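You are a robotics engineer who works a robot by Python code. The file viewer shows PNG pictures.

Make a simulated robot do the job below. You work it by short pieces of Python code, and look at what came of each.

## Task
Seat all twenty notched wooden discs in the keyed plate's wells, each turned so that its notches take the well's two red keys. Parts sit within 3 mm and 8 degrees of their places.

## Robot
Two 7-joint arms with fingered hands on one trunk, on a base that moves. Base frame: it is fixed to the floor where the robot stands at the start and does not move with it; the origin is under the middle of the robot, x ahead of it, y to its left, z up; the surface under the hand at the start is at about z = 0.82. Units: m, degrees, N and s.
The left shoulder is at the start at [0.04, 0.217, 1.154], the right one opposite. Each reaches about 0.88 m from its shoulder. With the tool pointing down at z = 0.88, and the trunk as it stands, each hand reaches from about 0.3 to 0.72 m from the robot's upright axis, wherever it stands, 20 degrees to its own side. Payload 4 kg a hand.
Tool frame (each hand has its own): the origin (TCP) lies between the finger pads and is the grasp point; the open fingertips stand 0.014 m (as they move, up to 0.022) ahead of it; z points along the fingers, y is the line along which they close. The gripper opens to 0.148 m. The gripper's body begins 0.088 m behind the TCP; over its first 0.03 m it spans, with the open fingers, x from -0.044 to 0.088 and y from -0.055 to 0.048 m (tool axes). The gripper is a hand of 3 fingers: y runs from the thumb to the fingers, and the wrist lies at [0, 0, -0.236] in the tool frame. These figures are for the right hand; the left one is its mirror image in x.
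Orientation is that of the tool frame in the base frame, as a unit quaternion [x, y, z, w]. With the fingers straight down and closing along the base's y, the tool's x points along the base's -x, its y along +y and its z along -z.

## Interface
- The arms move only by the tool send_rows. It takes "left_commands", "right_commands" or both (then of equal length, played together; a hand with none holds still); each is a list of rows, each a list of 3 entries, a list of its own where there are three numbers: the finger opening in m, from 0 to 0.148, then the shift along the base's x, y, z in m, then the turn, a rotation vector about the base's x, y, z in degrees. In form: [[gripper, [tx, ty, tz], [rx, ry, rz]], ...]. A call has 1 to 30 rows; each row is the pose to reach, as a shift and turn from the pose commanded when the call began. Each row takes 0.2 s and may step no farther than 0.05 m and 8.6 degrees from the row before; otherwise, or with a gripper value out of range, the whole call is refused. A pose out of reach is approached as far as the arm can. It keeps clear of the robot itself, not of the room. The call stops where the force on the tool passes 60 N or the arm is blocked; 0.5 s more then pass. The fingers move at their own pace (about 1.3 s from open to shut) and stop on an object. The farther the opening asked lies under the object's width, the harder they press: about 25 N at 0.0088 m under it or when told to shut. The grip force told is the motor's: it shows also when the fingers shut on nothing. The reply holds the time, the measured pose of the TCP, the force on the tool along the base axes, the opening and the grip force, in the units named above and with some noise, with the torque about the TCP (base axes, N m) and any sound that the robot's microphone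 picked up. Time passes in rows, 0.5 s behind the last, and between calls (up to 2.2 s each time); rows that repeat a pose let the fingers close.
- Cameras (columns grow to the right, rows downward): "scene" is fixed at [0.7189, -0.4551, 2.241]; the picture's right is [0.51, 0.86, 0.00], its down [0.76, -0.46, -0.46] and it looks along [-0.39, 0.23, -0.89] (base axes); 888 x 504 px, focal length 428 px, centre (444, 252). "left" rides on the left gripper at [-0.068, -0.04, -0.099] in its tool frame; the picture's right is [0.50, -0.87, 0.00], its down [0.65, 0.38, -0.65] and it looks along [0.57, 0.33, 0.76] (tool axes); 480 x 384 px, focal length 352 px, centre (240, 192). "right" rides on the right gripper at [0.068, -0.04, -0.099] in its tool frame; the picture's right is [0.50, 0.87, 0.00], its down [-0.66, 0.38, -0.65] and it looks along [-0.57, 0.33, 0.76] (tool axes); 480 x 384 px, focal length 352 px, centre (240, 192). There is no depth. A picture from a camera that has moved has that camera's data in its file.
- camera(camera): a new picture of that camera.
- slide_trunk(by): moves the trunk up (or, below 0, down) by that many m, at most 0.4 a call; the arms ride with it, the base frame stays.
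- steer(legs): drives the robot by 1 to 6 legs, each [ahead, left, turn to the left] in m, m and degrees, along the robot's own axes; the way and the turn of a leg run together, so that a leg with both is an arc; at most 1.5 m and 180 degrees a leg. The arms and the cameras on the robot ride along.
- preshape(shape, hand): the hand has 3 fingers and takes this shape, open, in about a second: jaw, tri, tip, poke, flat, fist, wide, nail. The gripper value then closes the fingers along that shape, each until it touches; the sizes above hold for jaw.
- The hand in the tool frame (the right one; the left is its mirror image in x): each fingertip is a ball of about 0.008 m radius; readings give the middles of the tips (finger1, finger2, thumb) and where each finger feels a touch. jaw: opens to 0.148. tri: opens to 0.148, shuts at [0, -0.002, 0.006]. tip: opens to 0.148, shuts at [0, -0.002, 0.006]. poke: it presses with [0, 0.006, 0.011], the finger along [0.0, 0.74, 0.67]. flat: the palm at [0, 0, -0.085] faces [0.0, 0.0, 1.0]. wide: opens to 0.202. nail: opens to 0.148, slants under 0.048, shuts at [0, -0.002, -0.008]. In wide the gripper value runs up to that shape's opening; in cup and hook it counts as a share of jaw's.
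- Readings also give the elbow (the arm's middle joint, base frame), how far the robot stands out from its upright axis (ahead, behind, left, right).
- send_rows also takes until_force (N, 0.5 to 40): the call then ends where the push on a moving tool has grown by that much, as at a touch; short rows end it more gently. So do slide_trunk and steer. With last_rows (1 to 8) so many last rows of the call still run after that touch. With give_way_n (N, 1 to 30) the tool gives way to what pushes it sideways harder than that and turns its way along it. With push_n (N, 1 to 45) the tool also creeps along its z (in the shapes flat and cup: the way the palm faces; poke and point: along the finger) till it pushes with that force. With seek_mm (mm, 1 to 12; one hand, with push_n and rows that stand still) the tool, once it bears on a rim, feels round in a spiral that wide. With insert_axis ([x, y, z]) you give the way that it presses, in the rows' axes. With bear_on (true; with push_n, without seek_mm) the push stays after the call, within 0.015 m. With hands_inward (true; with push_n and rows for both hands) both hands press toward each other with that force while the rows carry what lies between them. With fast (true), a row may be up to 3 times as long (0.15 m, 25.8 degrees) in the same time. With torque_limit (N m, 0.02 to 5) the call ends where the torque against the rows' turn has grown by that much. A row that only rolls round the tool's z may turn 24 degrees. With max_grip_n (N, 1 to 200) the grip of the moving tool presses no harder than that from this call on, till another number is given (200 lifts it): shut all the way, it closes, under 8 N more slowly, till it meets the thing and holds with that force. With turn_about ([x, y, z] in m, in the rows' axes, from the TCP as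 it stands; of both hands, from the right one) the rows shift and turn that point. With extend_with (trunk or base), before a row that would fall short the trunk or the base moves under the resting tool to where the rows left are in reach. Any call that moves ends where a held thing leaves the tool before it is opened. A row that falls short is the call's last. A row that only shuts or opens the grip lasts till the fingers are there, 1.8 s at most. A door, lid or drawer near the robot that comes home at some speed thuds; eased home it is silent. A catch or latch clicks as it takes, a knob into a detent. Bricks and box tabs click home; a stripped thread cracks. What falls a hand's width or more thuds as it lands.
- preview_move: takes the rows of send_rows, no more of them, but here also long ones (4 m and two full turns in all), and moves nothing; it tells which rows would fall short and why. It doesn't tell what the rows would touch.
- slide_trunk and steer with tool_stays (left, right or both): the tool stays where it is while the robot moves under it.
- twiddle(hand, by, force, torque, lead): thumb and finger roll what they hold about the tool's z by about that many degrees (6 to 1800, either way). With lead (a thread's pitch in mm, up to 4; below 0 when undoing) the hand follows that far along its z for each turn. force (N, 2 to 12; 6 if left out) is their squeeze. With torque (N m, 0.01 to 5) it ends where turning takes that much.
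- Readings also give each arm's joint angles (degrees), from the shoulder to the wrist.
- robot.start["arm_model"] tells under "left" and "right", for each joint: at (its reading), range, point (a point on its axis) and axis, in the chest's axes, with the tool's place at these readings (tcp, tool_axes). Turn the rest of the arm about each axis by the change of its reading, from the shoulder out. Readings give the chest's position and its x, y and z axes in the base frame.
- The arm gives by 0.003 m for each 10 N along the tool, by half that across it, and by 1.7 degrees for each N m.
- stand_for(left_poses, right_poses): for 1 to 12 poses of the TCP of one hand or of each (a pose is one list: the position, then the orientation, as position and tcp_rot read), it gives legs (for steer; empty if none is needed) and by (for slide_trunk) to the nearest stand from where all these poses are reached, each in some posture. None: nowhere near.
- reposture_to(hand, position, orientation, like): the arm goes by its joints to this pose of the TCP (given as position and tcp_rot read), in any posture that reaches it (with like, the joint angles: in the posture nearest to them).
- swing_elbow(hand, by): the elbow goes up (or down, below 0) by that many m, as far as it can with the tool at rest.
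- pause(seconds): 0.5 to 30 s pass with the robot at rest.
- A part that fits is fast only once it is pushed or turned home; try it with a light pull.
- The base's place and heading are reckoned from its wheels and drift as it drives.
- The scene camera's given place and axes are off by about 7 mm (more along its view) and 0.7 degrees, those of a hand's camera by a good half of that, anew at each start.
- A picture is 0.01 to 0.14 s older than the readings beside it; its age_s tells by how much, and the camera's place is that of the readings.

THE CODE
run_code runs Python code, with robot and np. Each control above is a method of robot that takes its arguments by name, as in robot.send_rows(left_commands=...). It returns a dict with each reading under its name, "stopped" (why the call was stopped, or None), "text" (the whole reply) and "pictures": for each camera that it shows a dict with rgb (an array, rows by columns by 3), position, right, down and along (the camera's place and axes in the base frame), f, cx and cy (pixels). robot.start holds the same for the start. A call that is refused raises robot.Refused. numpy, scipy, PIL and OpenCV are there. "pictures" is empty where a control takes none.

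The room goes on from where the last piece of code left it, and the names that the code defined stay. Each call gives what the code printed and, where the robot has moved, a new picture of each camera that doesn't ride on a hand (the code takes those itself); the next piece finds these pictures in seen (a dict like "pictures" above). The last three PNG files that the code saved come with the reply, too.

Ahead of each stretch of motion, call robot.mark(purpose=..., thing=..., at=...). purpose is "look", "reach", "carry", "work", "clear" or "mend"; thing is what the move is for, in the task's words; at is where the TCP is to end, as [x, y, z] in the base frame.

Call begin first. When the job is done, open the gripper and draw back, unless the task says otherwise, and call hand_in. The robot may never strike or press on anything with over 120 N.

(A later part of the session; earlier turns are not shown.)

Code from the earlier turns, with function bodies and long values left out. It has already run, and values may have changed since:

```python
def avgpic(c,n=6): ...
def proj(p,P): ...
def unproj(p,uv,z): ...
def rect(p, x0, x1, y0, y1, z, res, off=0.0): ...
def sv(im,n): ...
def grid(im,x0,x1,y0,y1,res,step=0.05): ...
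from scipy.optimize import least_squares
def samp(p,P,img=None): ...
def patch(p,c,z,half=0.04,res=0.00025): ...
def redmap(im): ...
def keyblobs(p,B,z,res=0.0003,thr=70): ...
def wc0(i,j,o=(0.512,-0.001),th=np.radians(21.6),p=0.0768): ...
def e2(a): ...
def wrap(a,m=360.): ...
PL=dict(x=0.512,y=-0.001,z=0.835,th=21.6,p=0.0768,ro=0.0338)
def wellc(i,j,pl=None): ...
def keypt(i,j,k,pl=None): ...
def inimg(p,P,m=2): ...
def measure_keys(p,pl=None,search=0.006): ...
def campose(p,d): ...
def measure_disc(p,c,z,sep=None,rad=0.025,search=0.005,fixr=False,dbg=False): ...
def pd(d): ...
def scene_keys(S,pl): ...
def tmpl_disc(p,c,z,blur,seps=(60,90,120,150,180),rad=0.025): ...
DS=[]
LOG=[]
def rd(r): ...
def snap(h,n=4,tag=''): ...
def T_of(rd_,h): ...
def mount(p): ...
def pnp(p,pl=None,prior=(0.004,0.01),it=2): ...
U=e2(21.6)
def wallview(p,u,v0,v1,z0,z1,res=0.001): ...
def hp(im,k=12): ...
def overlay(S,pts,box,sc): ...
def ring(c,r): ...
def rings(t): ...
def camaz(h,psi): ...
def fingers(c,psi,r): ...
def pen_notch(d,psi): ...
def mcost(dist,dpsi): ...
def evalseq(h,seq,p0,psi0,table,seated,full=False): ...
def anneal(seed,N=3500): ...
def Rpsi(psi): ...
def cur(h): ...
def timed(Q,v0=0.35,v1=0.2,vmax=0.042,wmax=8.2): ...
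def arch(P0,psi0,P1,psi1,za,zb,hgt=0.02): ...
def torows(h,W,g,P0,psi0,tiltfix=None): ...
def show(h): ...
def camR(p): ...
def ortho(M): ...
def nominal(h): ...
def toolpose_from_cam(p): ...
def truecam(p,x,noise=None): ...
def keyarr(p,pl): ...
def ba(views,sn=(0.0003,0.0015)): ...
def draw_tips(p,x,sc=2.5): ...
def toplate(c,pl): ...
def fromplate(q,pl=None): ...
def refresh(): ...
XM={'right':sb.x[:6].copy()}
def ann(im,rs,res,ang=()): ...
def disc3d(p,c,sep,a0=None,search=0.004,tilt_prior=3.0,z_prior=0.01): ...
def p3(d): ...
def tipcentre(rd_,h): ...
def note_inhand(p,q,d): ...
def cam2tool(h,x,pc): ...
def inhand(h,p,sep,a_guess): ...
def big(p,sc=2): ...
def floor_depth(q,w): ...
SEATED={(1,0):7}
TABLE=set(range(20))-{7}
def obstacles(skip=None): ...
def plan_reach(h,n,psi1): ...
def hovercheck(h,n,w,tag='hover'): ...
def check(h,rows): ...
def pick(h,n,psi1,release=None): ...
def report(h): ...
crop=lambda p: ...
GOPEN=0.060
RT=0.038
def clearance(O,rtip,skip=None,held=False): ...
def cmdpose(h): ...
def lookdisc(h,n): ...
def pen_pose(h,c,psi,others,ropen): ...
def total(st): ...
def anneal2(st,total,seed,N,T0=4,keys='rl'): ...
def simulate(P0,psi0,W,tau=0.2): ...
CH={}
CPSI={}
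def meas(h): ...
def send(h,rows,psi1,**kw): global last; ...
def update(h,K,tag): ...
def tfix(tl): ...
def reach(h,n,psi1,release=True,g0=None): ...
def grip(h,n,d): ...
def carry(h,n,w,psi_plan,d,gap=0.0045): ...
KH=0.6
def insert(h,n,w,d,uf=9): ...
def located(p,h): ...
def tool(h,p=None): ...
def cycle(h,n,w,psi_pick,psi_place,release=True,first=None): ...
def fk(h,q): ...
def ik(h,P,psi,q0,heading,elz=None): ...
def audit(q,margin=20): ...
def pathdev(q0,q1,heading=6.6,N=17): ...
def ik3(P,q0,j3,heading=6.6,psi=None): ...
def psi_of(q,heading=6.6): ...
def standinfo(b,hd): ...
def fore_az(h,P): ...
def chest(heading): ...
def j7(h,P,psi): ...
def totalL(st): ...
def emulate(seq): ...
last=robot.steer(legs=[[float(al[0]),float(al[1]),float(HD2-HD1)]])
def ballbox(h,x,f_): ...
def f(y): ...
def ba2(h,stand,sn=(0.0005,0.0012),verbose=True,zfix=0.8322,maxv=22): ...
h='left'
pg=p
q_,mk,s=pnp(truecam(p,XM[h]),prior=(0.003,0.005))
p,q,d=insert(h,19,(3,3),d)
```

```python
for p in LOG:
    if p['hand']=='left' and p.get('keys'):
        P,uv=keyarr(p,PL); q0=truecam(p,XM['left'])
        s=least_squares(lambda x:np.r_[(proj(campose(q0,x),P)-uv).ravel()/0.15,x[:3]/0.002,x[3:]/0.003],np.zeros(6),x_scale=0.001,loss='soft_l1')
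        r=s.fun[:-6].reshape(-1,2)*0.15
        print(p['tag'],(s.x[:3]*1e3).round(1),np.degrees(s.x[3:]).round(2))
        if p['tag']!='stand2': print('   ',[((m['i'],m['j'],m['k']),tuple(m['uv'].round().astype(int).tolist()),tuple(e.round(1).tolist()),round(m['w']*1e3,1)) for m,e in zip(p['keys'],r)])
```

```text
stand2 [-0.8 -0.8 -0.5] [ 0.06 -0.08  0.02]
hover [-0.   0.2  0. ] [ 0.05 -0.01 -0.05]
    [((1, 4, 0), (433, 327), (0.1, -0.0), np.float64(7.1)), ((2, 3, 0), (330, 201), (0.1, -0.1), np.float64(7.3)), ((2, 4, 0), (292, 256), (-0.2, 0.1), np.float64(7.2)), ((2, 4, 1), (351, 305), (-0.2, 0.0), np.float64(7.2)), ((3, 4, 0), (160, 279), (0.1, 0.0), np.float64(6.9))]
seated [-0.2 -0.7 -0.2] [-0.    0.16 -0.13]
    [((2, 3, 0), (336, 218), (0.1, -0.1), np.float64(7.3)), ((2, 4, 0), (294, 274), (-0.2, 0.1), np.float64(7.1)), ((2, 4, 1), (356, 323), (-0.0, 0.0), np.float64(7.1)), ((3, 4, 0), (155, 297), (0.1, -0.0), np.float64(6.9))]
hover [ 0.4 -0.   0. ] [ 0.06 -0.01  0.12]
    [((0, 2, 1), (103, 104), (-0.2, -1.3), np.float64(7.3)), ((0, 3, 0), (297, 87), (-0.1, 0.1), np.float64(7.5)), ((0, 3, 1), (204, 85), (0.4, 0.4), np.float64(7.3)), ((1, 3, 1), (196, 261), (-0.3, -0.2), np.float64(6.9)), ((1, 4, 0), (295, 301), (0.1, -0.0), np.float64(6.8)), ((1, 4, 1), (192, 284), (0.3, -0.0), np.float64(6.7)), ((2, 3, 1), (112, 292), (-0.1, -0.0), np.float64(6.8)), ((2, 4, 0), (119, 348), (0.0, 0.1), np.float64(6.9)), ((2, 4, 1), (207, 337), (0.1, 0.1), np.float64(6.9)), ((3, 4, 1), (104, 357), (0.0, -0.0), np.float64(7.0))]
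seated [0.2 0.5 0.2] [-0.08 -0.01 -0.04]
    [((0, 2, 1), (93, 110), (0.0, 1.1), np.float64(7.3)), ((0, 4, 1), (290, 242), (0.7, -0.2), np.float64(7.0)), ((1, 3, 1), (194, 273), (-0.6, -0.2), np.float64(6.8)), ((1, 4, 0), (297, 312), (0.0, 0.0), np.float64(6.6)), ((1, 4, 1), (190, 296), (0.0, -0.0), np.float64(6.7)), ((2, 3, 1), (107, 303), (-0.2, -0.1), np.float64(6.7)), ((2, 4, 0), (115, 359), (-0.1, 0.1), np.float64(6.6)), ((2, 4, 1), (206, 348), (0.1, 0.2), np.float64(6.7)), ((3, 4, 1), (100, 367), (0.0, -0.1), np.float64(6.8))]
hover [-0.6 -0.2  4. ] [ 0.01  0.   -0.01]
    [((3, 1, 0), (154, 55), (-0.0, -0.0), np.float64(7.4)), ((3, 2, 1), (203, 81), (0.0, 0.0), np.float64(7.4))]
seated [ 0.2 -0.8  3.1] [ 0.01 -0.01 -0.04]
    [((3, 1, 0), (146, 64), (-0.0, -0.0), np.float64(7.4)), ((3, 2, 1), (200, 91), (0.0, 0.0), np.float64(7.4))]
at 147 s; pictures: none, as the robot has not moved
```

```python
_mk=measure_keys
def measure_keys(p,pl=None,search=0.006):
    out=_mk(p,pl,search)
    for m in out:
        _,a=keypt(m['i'],m['j'],m['k'],pl); P=unproj(p,m['uv'],(pl or PL)['z'])
        m['uv']=proj(p,P-np.r_[e2(a),0]*np.clip((m['w']-0.00705)/2,0,0.00025))
    return out
def pnp(p,pl=None,prior=(0.004,0.01),it=2):
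    pl=pl or PL; q=p
    for _ in range(it):
        mk=measure_keys(q,pl)
        if not mk: return p,mk,None
        P=np.array([keypt(m['i'],m['j'],m['k'],pl)[0] for m in mk]); uv=np.array([m['uv'] for m in mk])
        sg=np.hypot(0.1,0.00012*p['f']/np.linalg.norm(P-p['position'],axis=1))[:,None]
        def f(x):
            e=((proj(campose(p,x),P)-uv)/sg).ravel(); return np.r_[e/(1+(e/2)**2)**0.25,x[:3]/prior[0],x[3:]/prior[1]]
        s=least_squares(f,np.zeros(6),x_scale=0.001); q=campose(p,s.x)
    return q,mk,s
for p in LOG:
    if p['hand']=='left' and p.get('keys'): q,mk,s=pnp(truecam(p,XM['left']),prior=(0.002,0.004)); p['keys']=mk; print(p['tag'],len(mk),(s.x[:3]*1e3).round(1))
CH['left'][2]-=0.0012
ba2('left',2); cycle('left',11,(2,4),-113,-68.5)
ba2('left',2); cycle('left',13,(3,1),-71,-73.8)
```

```text
stand2 14 [-0.6 -0.9 -0.5]
hover 5 [ 0.1  0.5 -0.1]
seated 4 [ 0.  -0.4 -0.2]
hover 10 [ 0.2 -0.2  0.1]
seated 9 [0.2 0.4 0.2]
hover 2 [0.  0.2 1.9]
seated 2 [ 0.8 -0.5  1.5]
BA 5 mount [-2.75  3.16  4.2 ] [ 0.23  0.17 -0.34] plate [ 0.5145  0.001   0.8322 21.7774] sd [0.66 0.29 0.1 ]
reach 11 psi -113 clear 4.3 up 12 rows 12 [0.5072 0.4275 0.8612]
t=149.7 left pos [0.5059 0.432  0.8587] psi -113.0 tilt [0. 0.] F [0.6, 0.3, -0.8] w 0.0603 gf 0.0 j [80.3, 48.4, 101.8, 100.1, -49.4, -105.2, -91.6] stop: None
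 above: keys 1 c=[0.5076 0.4275 0.8396] tilt=[-0.6  0.5] a=127.2 da=-0.6 sc=0.59 n=152 rms=0.06 off [-2.7  1.3 18.9] vs map [ 0.4 -0. ] -0.0
  innov [ 0.3  3.1 -2.8] 0.0
t=151.5 left pos [0.5066 0.4288 0.8398] psi -113.0 tilt [0. 0.] F [0.4, -0.1, 0.2] w 0.0465 gf 11.8 j [78.3, 47.9, 105.0, 99.8, -48.7, -103.1, -92.2] stop: None
  innov [-0.6  0.8 -1.1] -0.0
 grip c=[0.5073 0.4288 0.8399] tilt=[-0.6 -0.6] a=127.4 da=-0.7 sc=0.59 n=105 rms=0.04 off [ 0.3 -0.2  0.2] turned 0.2 touch z [0.0058, 0.0055, 0.0057]
carry 11 -> (2, 4) turn 44.3 psi -68.7 clear 5.7 up 0 rows 10 [0.5432 0.3394 0.8564]
t=154.0 left pos [0.5457 0.3392 0.8566] psi -68.4 tilt [0. 0.] F [0.1, 0.6, -0.6] w 0.0465 gf 11.7 j [89.4, 35.1, 102.1, 106.1, -57.7, -94.4, -44.2] stop: None
 hover: keys 3 (array([ 0.1, -0.6,  0.3]), 0.07) tilt [-0.1 -0.5] sc 0.59 n 106 off [ 0.4 -0.2  0.2] ERR [-3.1   0.75] 0.30 deg, top 23.8
  innov [ 2.9 -0.7 -0.2] 0.1
 shift [ -1.9   0.5 -11.3]
t=155.6 left pos [0.542  0.3399 0.8469] psi -68.1 tilt [0. 0.] F [1.8, 0.3, 4.1] w 0.0469 gf 11.8 j [88.3, 35.3, 103.7, 106.4, -56.8, -93.6, -44.8] stop: None
 seated: keys 1 (array([-0.1, -0. , -0.2]), 0.01) tilt [-0.7  0.8] sc 0.59 n 107 off [ 0.5  0.6 -0.1] ERR [ 0.1  -0.38] 0.25 deg, top 14.5
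  innov [-0.7  0.   0.3] 0.1
 touch z [0.0079, 0.0057, 0.0051]
BA 6 mount [-2.84  3.06  4.11] [ 0.22  0.19 -0.35] plate [ 0.5144  0.001   0.8322 21.7738] sd [0.63 0.27 0.1 ]
reach 13 psi -71 clear 3.6 up 12 rows 11 [0.4454 0.5694 0.8612]
t=158.3 left pos [0.443  0.5687 0.8616] psi -71.0 tilt [0.29 0.21] F [0.1, -0.2, 0.4] w 0.0606 gf 0.1 j [87.1, 72.2, 102.4, 81.3, -61.4, -96.1, -57.9] stop: None
 above: keys 0 c=[0.4451 0.5706 0.8392] tilt=[-0.7 -0.1] a=147.3 da=0.4 sc=0.59 n=155 rms=0.06 off [ 1.1  2.2 21.4] vs map [-0.4  1.2] 2.7
  innov [-2.  -0.7 -0.6] -0.0
t=160.4 left pos [0.4459 0.5701 0.8408] psi -71.0 tilt [0.29 0.21] F [0.8, -0.2, 0.7] w 0.0495 gf 12.5 j [85.5, 73.0, 107.5, 79.8, -63.9, -91.3, -59.2] stop: None
  innov [ 1.4  0.1 -1.1] -0.0
 grip c=[0.4462 0.5713 0.8399] tilt=[-0.1 -0.5] a=147.9 da=0.1 sc=0.59 n=104 rms=0.05 off [ 0.2 -0.6 -1.1] turned 0.7 touch z [0.0047, 0.0053, 0.0044]
carry 13 -> (3, 1) turn -6.2 psi -77.2 clear 4.4 up 0 rows 16 [0.6985 0.1561 0.8551]
t=164.1 left pos [0.6987 0.1554 0.8554] psi -77.2 tilt [0.07 0.09] F [-0.4, -0.8, -1.3] w 0.0493 gf 12.3 j [91.3, 18.7, 103.1, 80.5, -66.0, -91.8, -10.9] stop: None
 hover: keys 4 (array([ 1. , -0.6, -0.2]), 0.04) tilt [-0.4 -0.3] sc 0.59 n 103 off [ 0.5 -0.6 -0.8] ERR [-2.1   0.58] -0.09 deg, top 25.1
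  innov [ 2.1 -0.7  1.4] -0.2
 shift [ -1.3   0.3 -10.9]
t=165.5 left pos [0.6963 0.1556 0.8459] psi -77.3 tilt [-0.07 -0.09] F [1.1, -0.4, 4.5] w 0.0493 gf 12.3 j [90.2, 18.6, 103.8, 80.9, -65.0, -90.9, -11.9] stop: None
 seated: keys 3 (array([ 1.5, -0.4,  0.2]), 0.04) tilt [-0.5 -0.8] sc 0.59 n 99 off [ 0.3 -0.7 -0.9] ERR [0.08 0.17] 0.13 deg, top 15.3
  innov [-0.3  0.1  0.2] 0.2
 touch z [0.007, 0.0069, 0.0055]
at 165 s; pictures: scene, d11.png, d13.png
```

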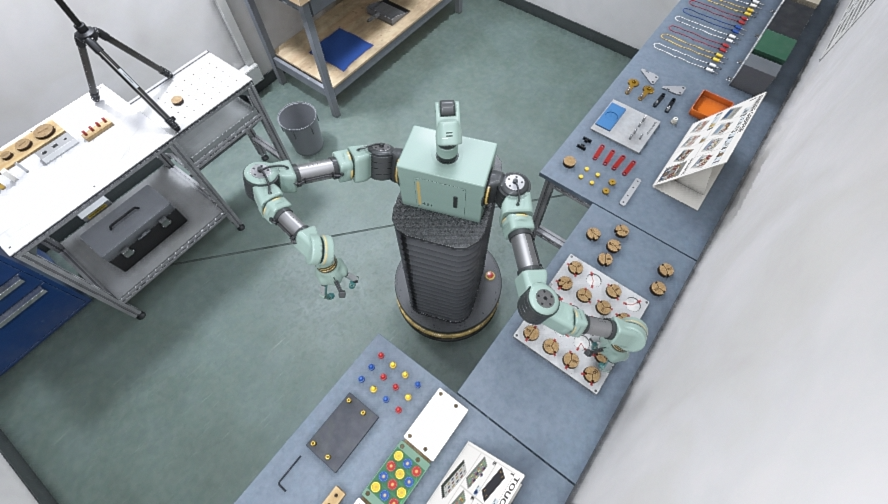

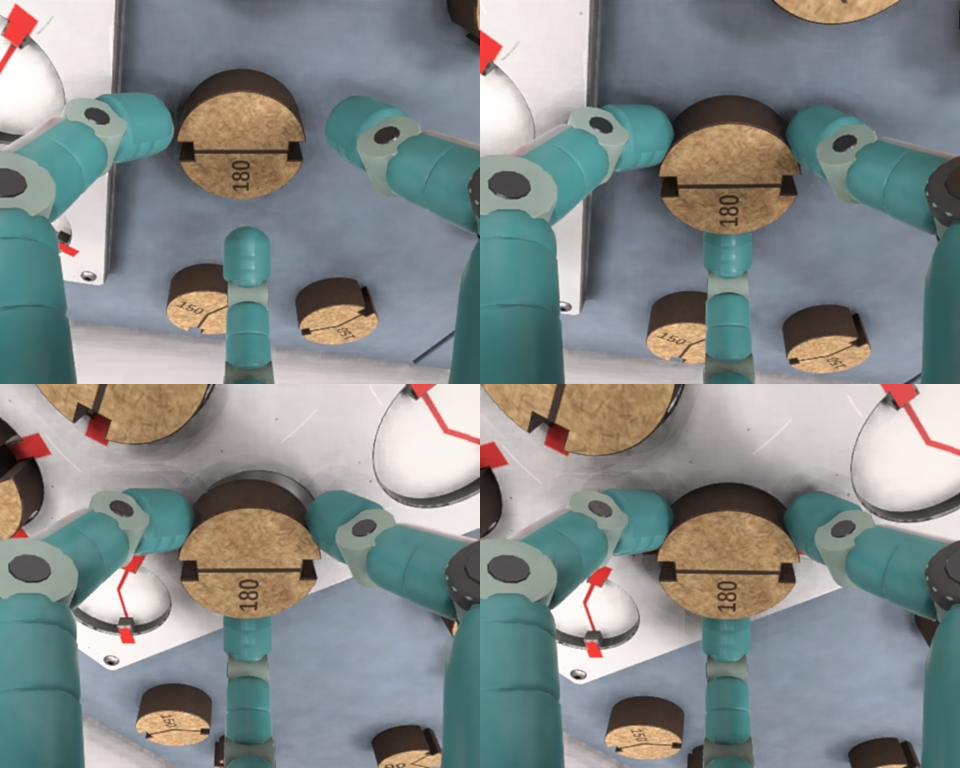

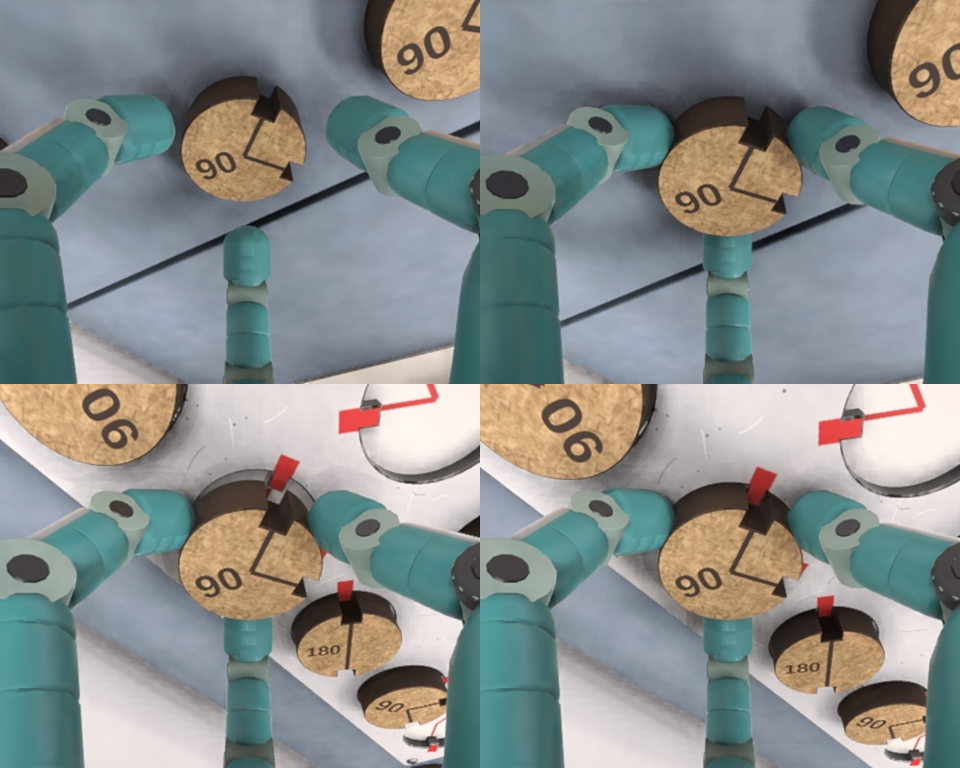

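```python
def grip(h,n,d):
    M,psi0,tl=tool(h); assert d['score']>0.4 and np.hypot(*d['off'][:2])<0.008
    e=M+Rpsi(psi0).apply(d['off']-np.r_[0.0002,0,0.0022])-CH[h]; P0=CH[h].copy()
    fr=np.array([0.25,0.7,0.93,1.0])
    W=np.c_[np.tile(P0[:2]+e[:2],(4,1)),P0[2]+fr*e[2],np.full(4,CPSI[h])]
    rows=torows(h,W,GOPEN,P0,CPSI[h]); rows.append([0.035]+rows[-1][1:])
    send(h,rows,CPSI[h],max_grip_n=12); TABLE.discard(n); report(h)
    p=snap(h,6,'grip'); located(p,h); update(h,0.35,'grip')
    d=inhand(h,p,DS[n]['sep'],DS[n]['a']); print(' grip',p3(d),'off',(d['off']*1e3).round(1),'turned %.1f'%(d['a']-DS[n]['a']),'touch z',[x[2] if x else None for x in last.get(h+'_touch',[])])
    return p,d
print([round(float(DS[n]['c']@U),4) for n in (0,1,6,9)])
ba2('left',2); cycle('left',6,(3,4),-74,-5.8)
```

```text
[0.7418, 0.7472, 0.7501, 0.7416]
BA 8 mount [-2.99  3.17  4.26] [ 0.22  0.19 -0.41] plate [ 0.5145  0.0011  0.8322 21.8204] sd [0.43 0.25 0.1 ]
reach 6 psi -74 clear 3.0 up 27 rows 14 [0.6148 0.4842 0.8612]
t=168.7 left pos [0.6128 0.4845 0.8608] psi -73.9 tilt [-0.11  0.23] F [0.5, 0.4, -0.8] w 0.0608 gf 0.1 j [88.9, 60.5, 102.1, 63.9, -65.5, -95.9, -31.3] stop: None
 above: keys 0 c=[0.6154 0.4837 0.8394] tilt=[-0.7 -0.2] a=13.8 da=0.3 sc=0.59 n=150 rms=0.06 off [-1.7  1.6 21. ] vs map [ 0.6 -0.5] 0.1
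  innov [-1.3  0.8 -0.8] 0.1
t=170.9 left pos [0.6145 0.4846 0.8395] psi -73.9 tilt [-0.11  0.23] F [0.1, 0.3, 0.7] w 0.048 gf 11.5 j [85.4, 60.6, 106.5, 62.9, -65.8, -93.3, -31.8] stop: None
  innov [-0.3  0.8 -1.5] 0.1
 grip c=[0.6154 0.4843 0.8416] tilt=[-0.2 -0.5] a=14.8 da=0.4 sc=0.59 n=106 rms=0.05 off [ 0.2 -0.2 -1. ] turned 1.0 touch z [0.0059, 0.0051, 0.0043]
carry 6 -> (3, 4) turn 67.1 psi -6.8 clear 4.5 up 0 rows 13 [0.6133 0.3683 0.8552]
t=174.0 left pos [0.6139 0.3672 0.8544] psi -6.9 tilt [0.01 0.11] F [0.3, -0.2, -0.7] w 0.048 gf 12.0 j [95.0, 42.0, 103.5, 86.8, -69.2, -87.4, 28.6] stop: None
 hover: keys 1 (array([-0.6,  0.2,  0.4]), 0.01) tilt [ 0.5 -0.5] sc 0.59 n 102 off [ 0.4 -0.1 -0.4] ERR [0.47 0.64] -0.06 deg, top 23.6
  innov [-0.4 -0.9  0.2] -0.2
 shift [  0.3   0.3 -10.3]
t=175.3 left pos [0.6128 0.3673 0.847 ] psi -7.0 tilt [0.01 0.11] F [0.9, -0.5, 1.9] w 0.0478 gf 12.2 j [93.9, 42.4, 104.8, 86.4, -68.7, -86.7, 28.1] stop: None
 seated: keys 0 None tilt [-0.  -0.4] sc 0.59 n 96 off [ 0.2 -0.4 -0.4] ERR [-0.17  0.41] 0.22 deg, top 14.8
  innov [-0.2  0.1  1.1] 0.0
 touch z [0.0091, 0.0054, 0.0045]
at 175 s; pictures: scene, d6.png
```

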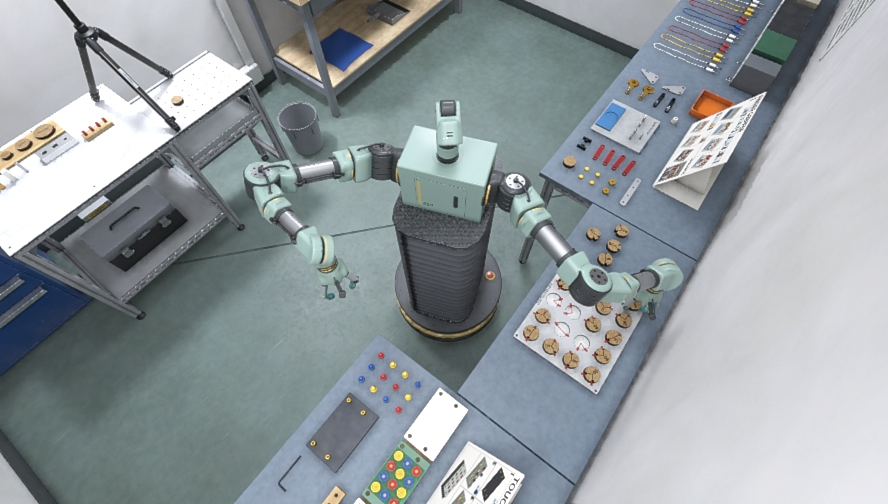

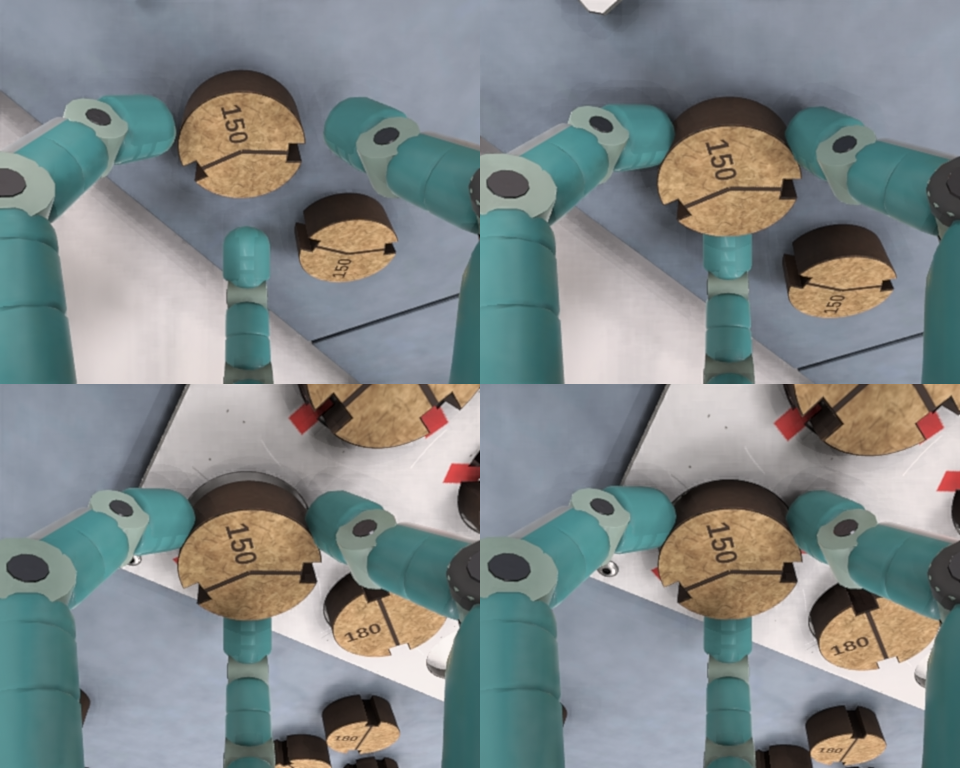

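```python
def reach(h,n,psi1,release=True,g0=None):
    Pc,psi0=CH[h],CPSI[h]; P0,_,tl=tool(h); P0=np.r_[Pc[:2],max(P0[2],Pc[2])+0.001] if release else Pc.copy(); tgt=np.r_[DS[n]['c'],PL['z']+0.029]
    need=min(0.0035,clearance(np.r_[P0,psi0][None],RT)-0.0003)
    for up in np.arange(0,0.03,0.003):
        W=timed(arch(P0,psi0,tgt,psi1,PL['z']+0.032+up,PL['z']+0.032+up*0.5,0.014),v0=0.3,v1=0.2); cl=clearance(simulate(P0,psi0,W),RT)
        if cl>need: break
    rows=torows(h,W,GOPEN,Pc,psi0,tiltfix=tfix(tl))
    if release: rows=[[GOPEN,[0,0,round(float(P0[2]-Pc[2]),5)],[0,0,0]]]+rows
    print('reach',n,'psi',psi1,'clear %.1f up %.0f rows %d'%(cl*1e3,up*1e3,len(rows)),tgt.round(4),'at grip %.1f'%(1e3*clearance(np.r_[DS[n]['c'],PL['z']+0.009,psi1][None],RT,skip=n)))
    assert cl>0.002; check(h,rows)
    robot.mark(purpose='reach',thing='notched wooden disc (%d)'%DS[n]['sep'],at=[float(x) for x in np.r_[DS[n]['c'],PL['z']+0.009]])
    send(h,rows,psi1); report(h)
    out=lookdisc(h,n); update(h,0.5,'above'); return out
def grip(h,n,d):
    M,psi0,tl=tool(h); assert d['score']>0.4 and np.hypot(*d['off'][:2])<0.008
    assert min(abs(wrap(psi0+30-d['a']-k*DS[n]['sep'],120)) for k in (0,1))>22
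    e=M+Rpsi(psi0).apply(d['off']-np.r_[0.0002,0,0.0026])-CH[h]; P0=CH[h].copy()
    fr=np.array([0.25,0.7,0.93,1.0])
    W=np.c_[np.tile(P0[:2]+e[:2],(4,1)),P0[2]+fr*e[2],np.full(4,CPSI[h])]
    rows=torows(h,W,GOPEN,P0,CPSI[h]); rows.append([0.035]+rows[-1][1:])
    send(h,rows,CPSI[h],max_grip_n=12); TABLE.discard(n); report(h)
    p=snap(h,6,'grip'); located(p,h); update(h,0.35,'grip')
    d=inhand(h,p,DS[n]['sep'],DS[n]['a']); print(' grip',p3(d),'off',(d['off']*1e3).round(1),'turned %.1f'%(d['a']-DS[n]['a']),'touch z',[x[2] if x else None for x in last.get(h+'_touch',[])])
    return p,d
ba2('left',2); cycle('left',9,(1,4),-25,-45.9)
ba2('left',2); cycle('left',18,(2,1),-44,-69.6)
```

```text
BA 8 mount [-2.99  3.15  4.26] [ 0.22  0.19 -0.41] plate [ 0.5144  0.0011  0.8322 21.819 ] sd [0.42 0.24 0.1 ]
reach 9 psi -25 clear 3.8 up 12 rows 10 [0.5759 0.559  0.8612] at grip 126.3
t=178.2 left pos [0.5734 0.559  0.8607] psi -25.1 tilt [-0.06  0.25] F [0.3, 0.4, -0.4] w 0.0605 gf 0.1 j [94.4, 73.0, 102.4, 54.1, -73.4, -92.6, 14.5] stop: None
 above: keys 0 c=[0.5779 0.5594 0.8389] tilt=[-0.6 -0.3] a=177.0 da=0.0 sc=0.59 n=143 rms=0.07 off [-3.5  1.7 21.7] vs map [1.9 0.3] -0.6
  innov [-1.8  0.2 -0.6] -0.0
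t=180.4 left pos [0.5785 0.5581 0.8407] psi -25.1 tilt [-0.06  0.25] F [-0.1, -1.1, 0.1] w 0.0487 gf 12.3 j [91.0, 74.0, 109.2, 51.6, -77.0, -88.9, 15.0] stop: None
  innov [ 0.5 -0.  -1.5] -0.0
 grip c=[0.5783 0.5594 0.8395] tilt=[ 0.3 -0.5] a=175.2 da=0.1 sc=0.59 n=104 rms=0.05 off [ 0.1 -0.9  0.1] turned -1.8 touch z [0.0056, 0.0052, 0.0048]
carry 9 -> (1, 4) turn -18.4 psi -43.4 clear 5.6 up 0 rows 11 [0.4727 0.3121 0.8563]
t=183.1 left pos [0.4723 0.3123 0.8566] psi -43.3 tilt [-0.17  0.19] F [0.7, 0.7, -0.9] w 0.0489 gf 11.9 j [92.3, 32.2, 103.3, 123.7, -56.2, -91.8, -34.8] stop: None
 hover: keys 2 (array([-0.5, -0.2,  0.1]), 0.01) tilt [ 0.5 -0.5] sc 0.59 n 105 off [ 0.5 -0.9  0.6] ERR [ 0.82 -0.01] -0.25 deg, top 23.3
  innov [-0.7 -0.4 -0.1] -0.1
 shift [  0.6  -0.2 -11.2]
t=184.5 left pos [0.4727 0.3121 0.8468] psi -43.3 tilt [0.04 0.11] F [-0.6, -1.2, 3.0] w 0.0491 gf 12.1 j [91.3, 32.5, 105.1, 122.9, -55.4, -90.9, -34.9] stop: None
 seated: keys 3 (array([-0.3, -0.6,  0.4]), 0.12) tilt [ 0.2 -1.3] sc 0.59 n 106 off [ 0.8 -1.1  0.4] ERR [-0.32 -0.42] -0.80 deg, top 13.9
  innov [0.6 0.6 0.6] 0.3
 touch z [0.0059, 0.0069, 0.0055]
BA 9 mount [-2.92  3.05  4.12] [ 0.23  0.19 -0.33] plate [ 0.5142  0.0013  0.8322 21.7457] sd [0.4  0.22 0.1 ]
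reach 18 psi -44 clear 4.0 up 9 rows 10 [0.3244 0.4341 0.8612] at grip 20.6
t=187.0 left pos [0.3253 0.4322 0.8612] psi -43.8 tilt [0.09 0.21] F [-0.4, 0.4, -0.1] w 0.0596 gf 0.0 j [89.4, 61.9, 102.4, 125.6, -53.5, -96.5, -65.1] stop: None
 above: keys 0 c=[0.3249 0.4351 0.8402] tilt=[-0.5 -0.2] a=-43.3 da=-0.2 sc=0.59 n=156 rms=0.06 off [ 2.   1.1 20.7] vs map [0.6 0.9] -0.7
  innov [ 1.3 -1.3 -0.4] 0.0
t=189.1 left pos [0.325  0.4346 0.8431] psi -43.8 tilt [0.09 0.21] F [-0.1, -0.2, 0.0] w 0.0453 gf 11.9 j [86.7, 62.6, 107.7, 124.2, -52.1, -94.1, -66.0] stop: None
  innov [-0.   0.5 -0.5] 0.1
 grip c=[0.3258 0.4368 0.8403] tilt=[-0.1 -0.1] a=-43.3 da=0.2 sc=0.59 n=104 rms=0.05 off [0.1 1.  1.4] turned 0.0 touch z [0.0061, 0.0054, 0.0063]
carry 18 -> (2, 1) turn -24.9 psi -68.8 clear 6.9 up 0 rows 15 [0.6264 0.1278 0.8576]
t=192.6 left pos [0.627  0.1296 0.8592] psi -68.7 tilt [ 0.19 -0.13] F [-0.2, 0.0, -0.6] w 0.0458 gf 11.7 j [93.1, 8.6, 104.7, 101.5, -63.7, -88.7, -14.8] stop: None
 hover: keys 8 (array([-0.4,  0.4,  0. ]), 0.11) tilt [0.1 0.7] sc 0.58 n 104 off [0.4 1.5 1.6] ERR [-0.82 -3.49] -0.11 deg, top 24.4
  innov [0.6 3.  0.7] 0.2
 shift [ -0.6  -2.3 -13. ]
t=194.1 left pos [0.6258 0.127  0.8475] psi -68.7 tilt [ 0.19 -0.13] F [-0.7, 1.9, 3.5] w 0.0457 gf 11.8 j [91.9, 8.2, 105.8, 101.2, -62.8, -87.8, -14.8] stop: None
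 seated: keys 7 (array([ 0.7,  0.3, -0.5]), 0.11) tilt [-0.2 -0. ] sc 0.57 n 101 off [0.7 1.6 1.6] ERR [-0.36 -0.15] -0.24 deg, top 12.8
  innov [ 0.3 -0.4  0.5] 0.1
 touch z [0.0071, 0.006, 0.005]
at 194 s; pictures: scene, d9.png, d18.png
```

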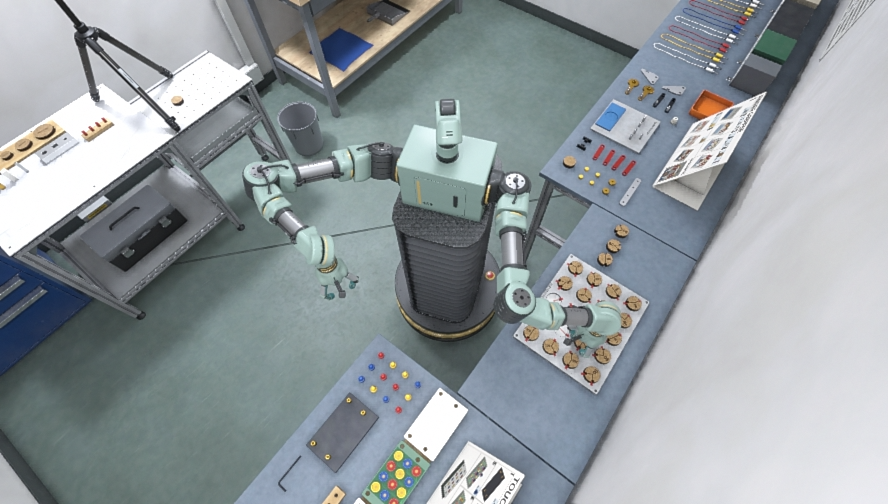

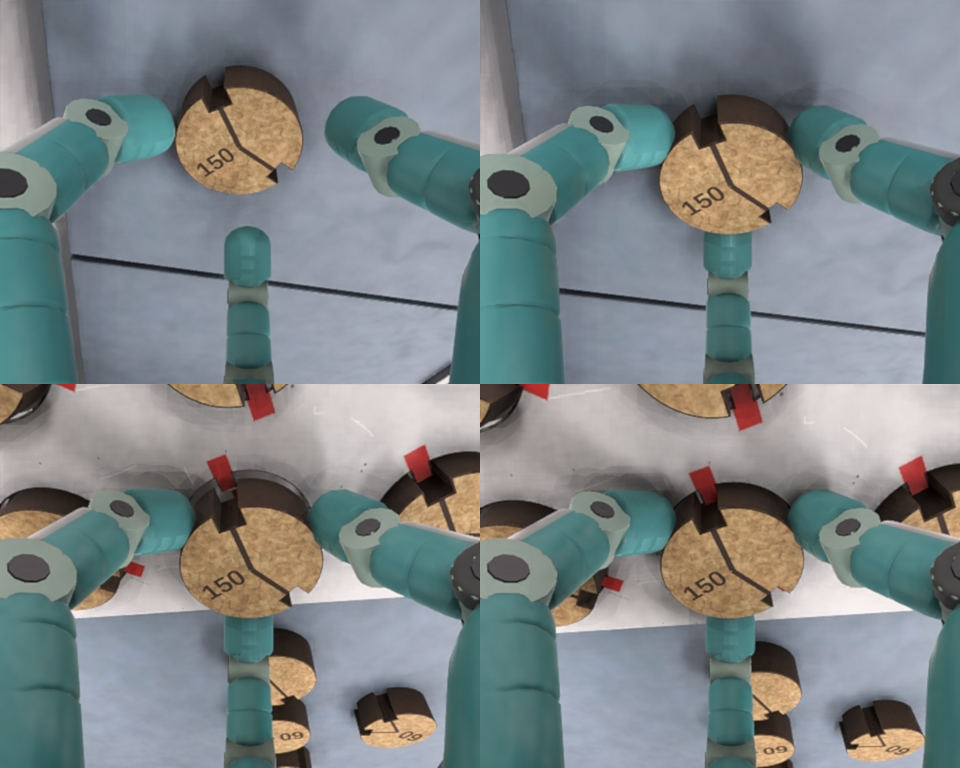

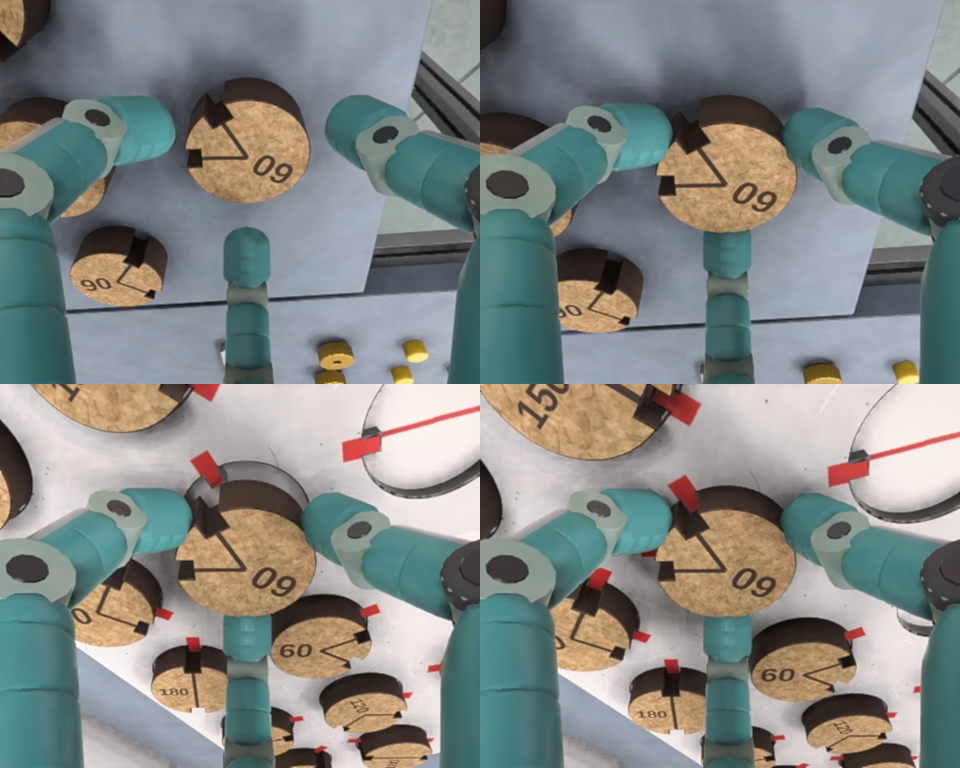

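```python
ba2('left',2); cycle('left',16,(1,2),-68,-70.4)
ba2('left',2); cycle('left',15,(0,2),-60,-54.2)
```

```text
BA 11 mount [-3.05  3.02  4.18] [ 0.23  0.25 -0.3 ] plate [ 0.5141  0.0012  0.8322 21.7228] sd [0.34 0.21 0.1 ]
reach 16 psi -68 clear 3.9 up 15 rows 17 [0.3694 0.5348 0.8612] at grip 7.3
t=197.9 left pos [0.3686 0.535  0.8617] psi -68.4 tilt [0.07 0.51] F [0.7, 0.1, 0.6] w 0.0598 gf 0.1 j [88.2, 71.0, 101.5, 99.5, -58.8, -96.3, -72.2] stop: None
 above: keys 0 c=[0.3696 0.535  0.84  ] tilt=[-0.5 -0.1] a=161.0 da=0.0 sc=0.59 n=156 rms=0.06 off [-0.2  1.2 21.4] vs map [0.2 0.2] 1.8
  innov [-0.9 -0.1  0.2] -0.3
t=199.9 left pos [0.3688 0.5351 0.842 ] psi -68.4 tilt [0.   0.41] F [-0.1, -0.1, -0.3] w 0.0481 gf 11.6 j [87.3, 71.4, 105.5, 99.0, -59.9, -92.1, -74.0] stop: None
  innov [-0.9 -0.4 -0.5] -0.1
 grip c=[0.369  0.5337 0.8402] tilt=[-0.  -0.7] a=160.1 da=0.1 sc=0.59 n=102 rms=0.05 off [-0.  -0.1  1.9] turned -0.9 touch z [0.0053, 0.005, 0.0053]
carry 16 -> (1, 2) turn -3.4 psi -71.7 clear 7.4 up 0 rows 14 [0.5286 0.1706 0.8581]
t=203.2 left pos [0.5294 0.1704 0.8568] psi -71.6 tilt [-0.24  0.45] F [-0.5, 0.6, -1.1] w 0.0484 gf 11.8 j [93.4, 8.6, 105.3, 122.7, -58.0, -89.5, -39.1] stop: None
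 hover: keys 7 (array([ 0.4, -0.3,  0.7]), 0.1) tilt [-0.2 -0.2] sc 0.59 n 102 off [0.2 0.1 2.1] ERR [-2.16  0.32] -0.46 deg, top 23.2
  innov [ 2.  -0.5 -0.5] 0.2
 shift [ -1.4   0.1 -12.3]
t=204.9 left pos [0.5273 0.1691 0.846 ] psi -72.2 tilt [0.3  0.21] F [1.1, 0.7, 1.3] w 0.0488 gf 11.9 j [92.0, 8.3, 106.7, 123.0, -56.1, -88.7, -40.5] stop: None
 seated: keys 7 (array([0.4, 0.1, 0.2]), 0.2) tilt [ 0.  -0.5] sc 0.59 n 96 off [0.5 0.4 2. ] ERR [-0.05 -0.13] 0.22 deg, top 12.1
  innov [-0.4 -0.5  0.4] -0.1
 touch z [0.0048, 0.0054, 0.0049]
BA 13 mount [-3.07  2.99  4.11] [ 0.25  0.27 -0.28] plate [ 0.514   0.0013  0.8322 21.7104] sd [0.32 0.19 0.1 ]
reach 15 psi -60 clear 3.7 up 12 rows 13 [0.4035 0.4656 0.8612] at grip 9.5
t=208.0 left pos [0.4012 0.4657 0.862 ] psi -60.2 tilt [-0.45  0.13] F [1.4, 0.2, -0.4] w 0.0605 gf 0.1 j [91.8, 59.5, 99.7, 110.5, -58.3, -95.4, -63.9] stop: None
 above: keys 0 c=[0.4038 0.4661 0.8396] tilt=[-0.5 -0.2] a=0.4 da=0.1 sc=0.57 n=155 rms=0.06 off [-0.2  3.  21.4] vs map [0.3 0.4] -0.6
  innov [-2.4 -0.7 -0.2] -0.1
t=210.1 left pos [0.4043 0.4642 0.8425] psi -60.2 tilt [-0.41 -0.03] F [-1.0, -0.6, -0.1] w 0.048 gf 11.6 j [90.3, 59.9, 103.9, 109.3, -58.1, -92.1, -64.8] stop: None
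  innov [ 0.4 -1.3  0.3] -0.0
 grip c=[0.4042 0.4648 0.8411] tilt=[-0.3 -0.7] a=-0.2 da=0.1 sc=0.58 n=103 rms=0.04 off [-0.3 -0.2  1.5] turned -0.6 touch z [0.0052, 0.0051, 0.0052]
carry 15 -> (0, 2) turn 7.0 psi -53.1 clear 6.6 up 0 rows 12 [0.4578 0.1429 0.8577]
t=213.1 left pos [0.4549 0.1426 0.8603] psi -53.0 tilt [-0.31 -0.1 ] F [-0.1, 0.1, -1.0] w 0.048 gf 11.8 j [98.1, 3.5, 109.7, 139.4, -55.1, -84.6, -34.2] stop: None
 hover: keys 4 (array([ 1.1, -0.4, -0.9]), 0.1) tilt [-0.1 -0.7] sc 0.58 n 96 off [-0.  -0.1  2. ] ERR [ 1.06 -0.3 ] -0.91 deg, top 25.5
  innov [-1.1  0.1  1.9] 0.2
 shift [  0.6  -0.3 -13.5]
t=214.8 left pos [0.4572 0.1425 0.8461] psi -53.8 tilt [-0.15 -0.05] F [-0.3, 1.1, 4.5] w 0.0484 gf 11.6 j [96.5, 3.7, 111.7, 138.5, -52.9, -84.2, -35.1] stop: None
 seated: keys 5 (array([ 0.8, -0.2,  0.2]), 0.08) tilt [-0.1 -0.8] sc 0.58 n 101 off [ 0.1 -0.3  1.6] ERR [-0.39 -0.09] -0.41 deg, top 12.5
  innov [ 0.6 -0.1 -0.4] 0.0
 touch z [0.0046, 0.0068, 0.0047]
at 215 s; pictures: scene, d16.png, d15.png
```

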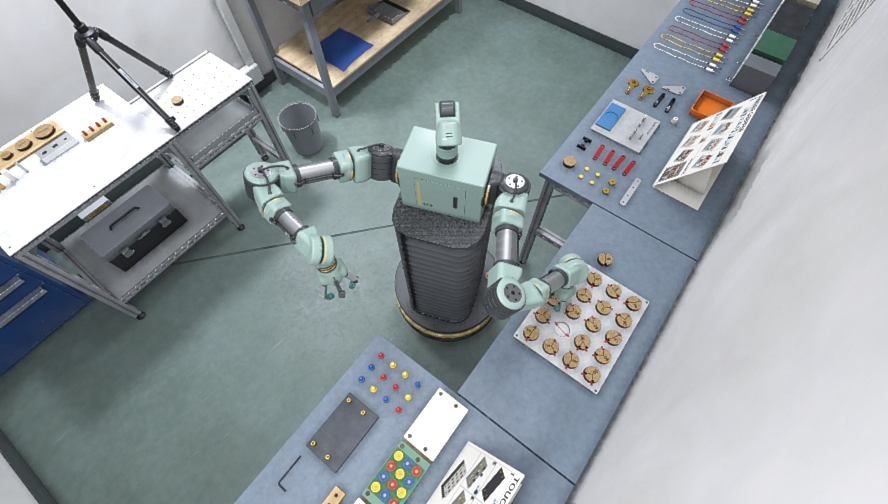

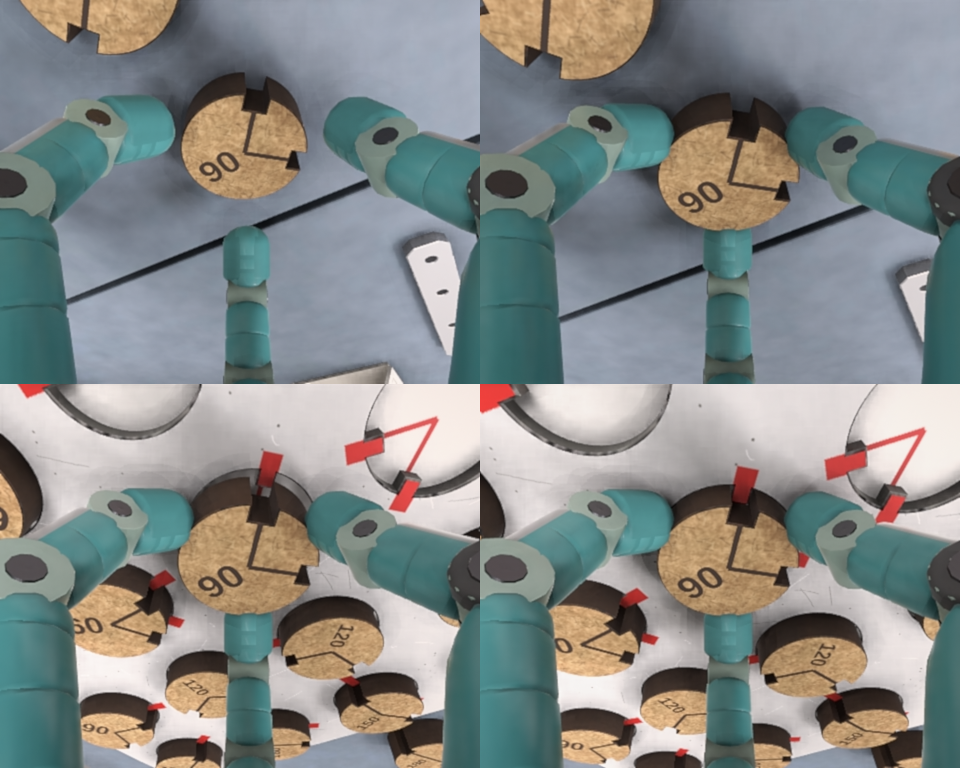

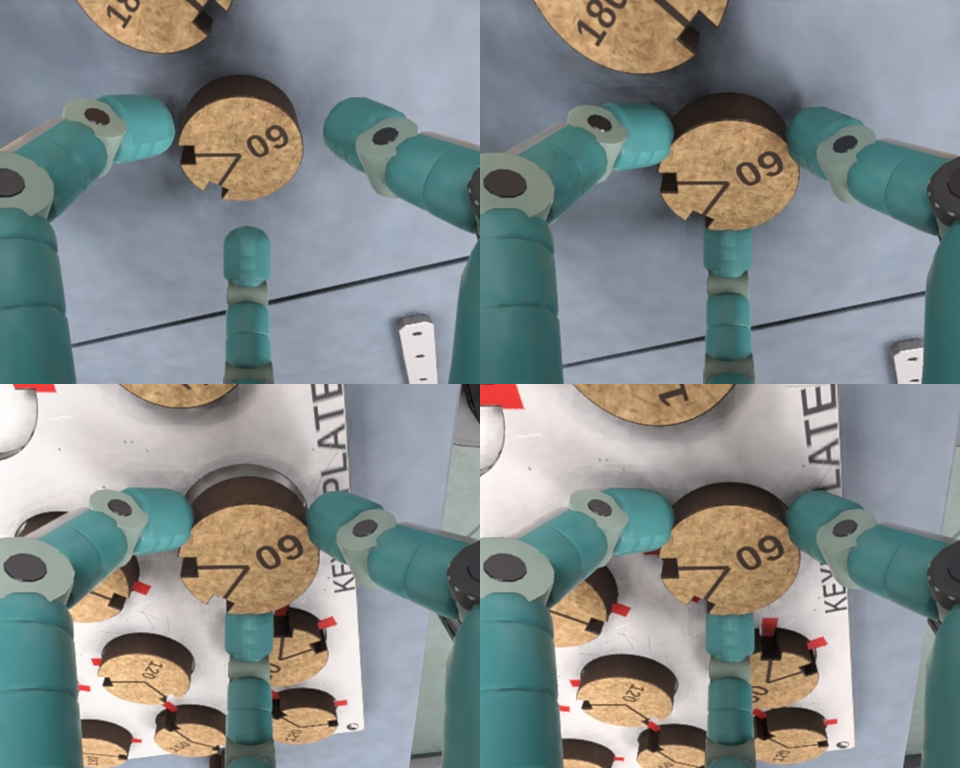

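```python
ba2('left',2); cycle('left',14,(1,1),-41,6.8)
```

```text
BA 15 mount [-3.04  2.87  4.18] [ 0.26  0.27 -0.2 ] plate [ 0.5136  0.0014  0.8322 21.6329] sd [0.29 0.18 0.1 ]
reach 14 psi -41 clear 1.2 up 0 rows 11 [0.4296 0.4009 0.8612] at grip 45.1
Traceback (most recent call last):
  File "code58", line 2, in <module>
    ba2('left',2); cycle('left',14,(1,1),-41,6.8)
                   ~~~~~^^^^^^^^^^^^^^^^^^^^^^^^^
  File "code37", line 17, in cycle
    p,q,d=first or reach(h,n,psi_pick,release=release); ims.append(big(p,1))
                   ~~~~~^^^^^^^^^^^^^^^^^^^^^^^^^^^^^^
  File "code56", line 11, in reach
    assert cl>0.002; check(h,rows)
           ^^^^^^^^
AssertionError
at 215 s; pictures: none, as the robot has not moved
```

```python
def reach(h,n,psi1,release=True,g0=None):
    Pc,psi0=CH[h],CPSI[h]; P0,_,tl=tool(h); P0=np.r_[Pc[:2],max(P0[2],Pc[2])+0.001]; tgt=np.r_[DS[n]['c'],PL['z']+0.029]
    for up in np.arange(0.009,0.03,0.003):
        W=timed(arch(P0,psi0,tgt,psi1,PL['z']+0.032+up,PL['z']+0.032+up*0.5,0.014),v0=0.3,v1=0.2); O=simulate(P0,psi0,W); cl=clearance(O,0.0355)
        if cl>0.0028: break
    g=np.full(len(W),GOPEN); g[:3]=0.055
    rows=[[0.055,[0,0,round(float(P0[2]-Pc[2]),5)],[0,0,0]]]+torows(h,W,g,Pc,psi0,tiltfix=tfix(tl))
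    print('reach',n,'psi',psi1,'clear %.1f up %.0f rows %d'%(cl*1e3,up*1e3,len(rows)),tgt.round(4))
    assert cl>0.002; check(h,rows)
    robot.mark(purpose='reach',thing='notched wooden disc (%d)'%DS[n]['sep'],at=[float(x) for x in np.r_[DS[n]['c'],PL['z']+0.009]])
    send(h,rows,psi1); report(h)
    out=lookdisc(h,n); update(h,0.5,'above'); return out
cycle('left',14,(1,1),-41,6.8)
```

```text
reach 14 psi -41 clear 2.3 up 27 rows 12 [0.4296 0.4009 0.8612]
t=217.6 left pos [0.4307 0.4002 0.8603] psi -41.1 tilt [-0.12 -0.32] F [-0.5, 0.0, -0.1] w 0.059 gf 0.0 j [98.5, 49.0, 99.7, 118.5, -61.3, -87.5, -45.4] stop: None
 above: keys 0 c=[0.4308 0.4003 0.8402] tilt=[-0.5 -0.1] a=138.7 da=-0.5 sc=0.59 n=156 rms=0.06 off [ 0.4 -0.2 20.4] vs map [ 1.2 -0.6] -0.1
  innov [ 1.6 -0.7 -0.6] -0.2
t=219.8 left pos [0.4318 0.4012 0.8414] psi -41.1 tilt [-0.12 -0.32] F [1.0, -0.5, 0.4] w 0.0439 gf 12.0 j [96.8, 49.8, 103.6, 117.3, -60.2, -85.1, -46.3] stop: None
  innov [ 1.7  1.4 -1.7] -0.1
 grip c=[0.4331 0.4028 0.8395] tilt=[-0.3 -0.1] a=138.6 da=-0.6 sc=0.59 n=105 rms=0.04 off [0.5 0.8 1.4] turned -0.1 touch z [0.0059, 0.0058, 0.0062]
carry 14 -> (1, 1) turn 48.0 psi 6.9 clear 6.9 up 0 rows 12 [0.5569 0.0993 0.8576]
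t=223.4 left pos [0.5553 0.1017 0.8588] psi 6.9 tilt [-0.35  0.09] F [0.3, 0.4, -0.1] w 0.0439 gf 12.0 j [106.1, 3.7, 115.8, 118.2, -73.1, -69.9, 46.1] stop: None
 hover: keys 6 (array([ 0.5, -0.1, -0.1]), 0.09) tilt [-0.6  0. ] sc 0.56 n 107 off [0.7 1.  1.9] ERR [ 0.77 -2.13] -0.18 deg, top 24.6
  innov [-0.6  2.1  1. ] 0.0
 shift [  0.5  -1.3 -13. ]
t=225.0 left pos [0.5572 0.0992 0.8468] psi 6.9 tilt [-0.24  0.1 ] F [0.5, 1.5, 6.5] w 0.0445 gf 12.3 j [104.7, 3.9, 117.2, 117.4, -71.7, -69.1, 45.9] stop: None
 seated: keys 6 (array([-0.1,  0.3,  0.5]), 0.09) tilt [-0.2  0. ] sc 0.56 n 107 off [0.9 0.9 1.9] ERR [ 0.01 -0.23] -0.69 deg, top 12.7
  innov [ 0.1  0.  -0.5] 0.2
 touch z [0.0067, 0.0078, 0.0059]
at 225 s; pictures: scene, d14.png
```

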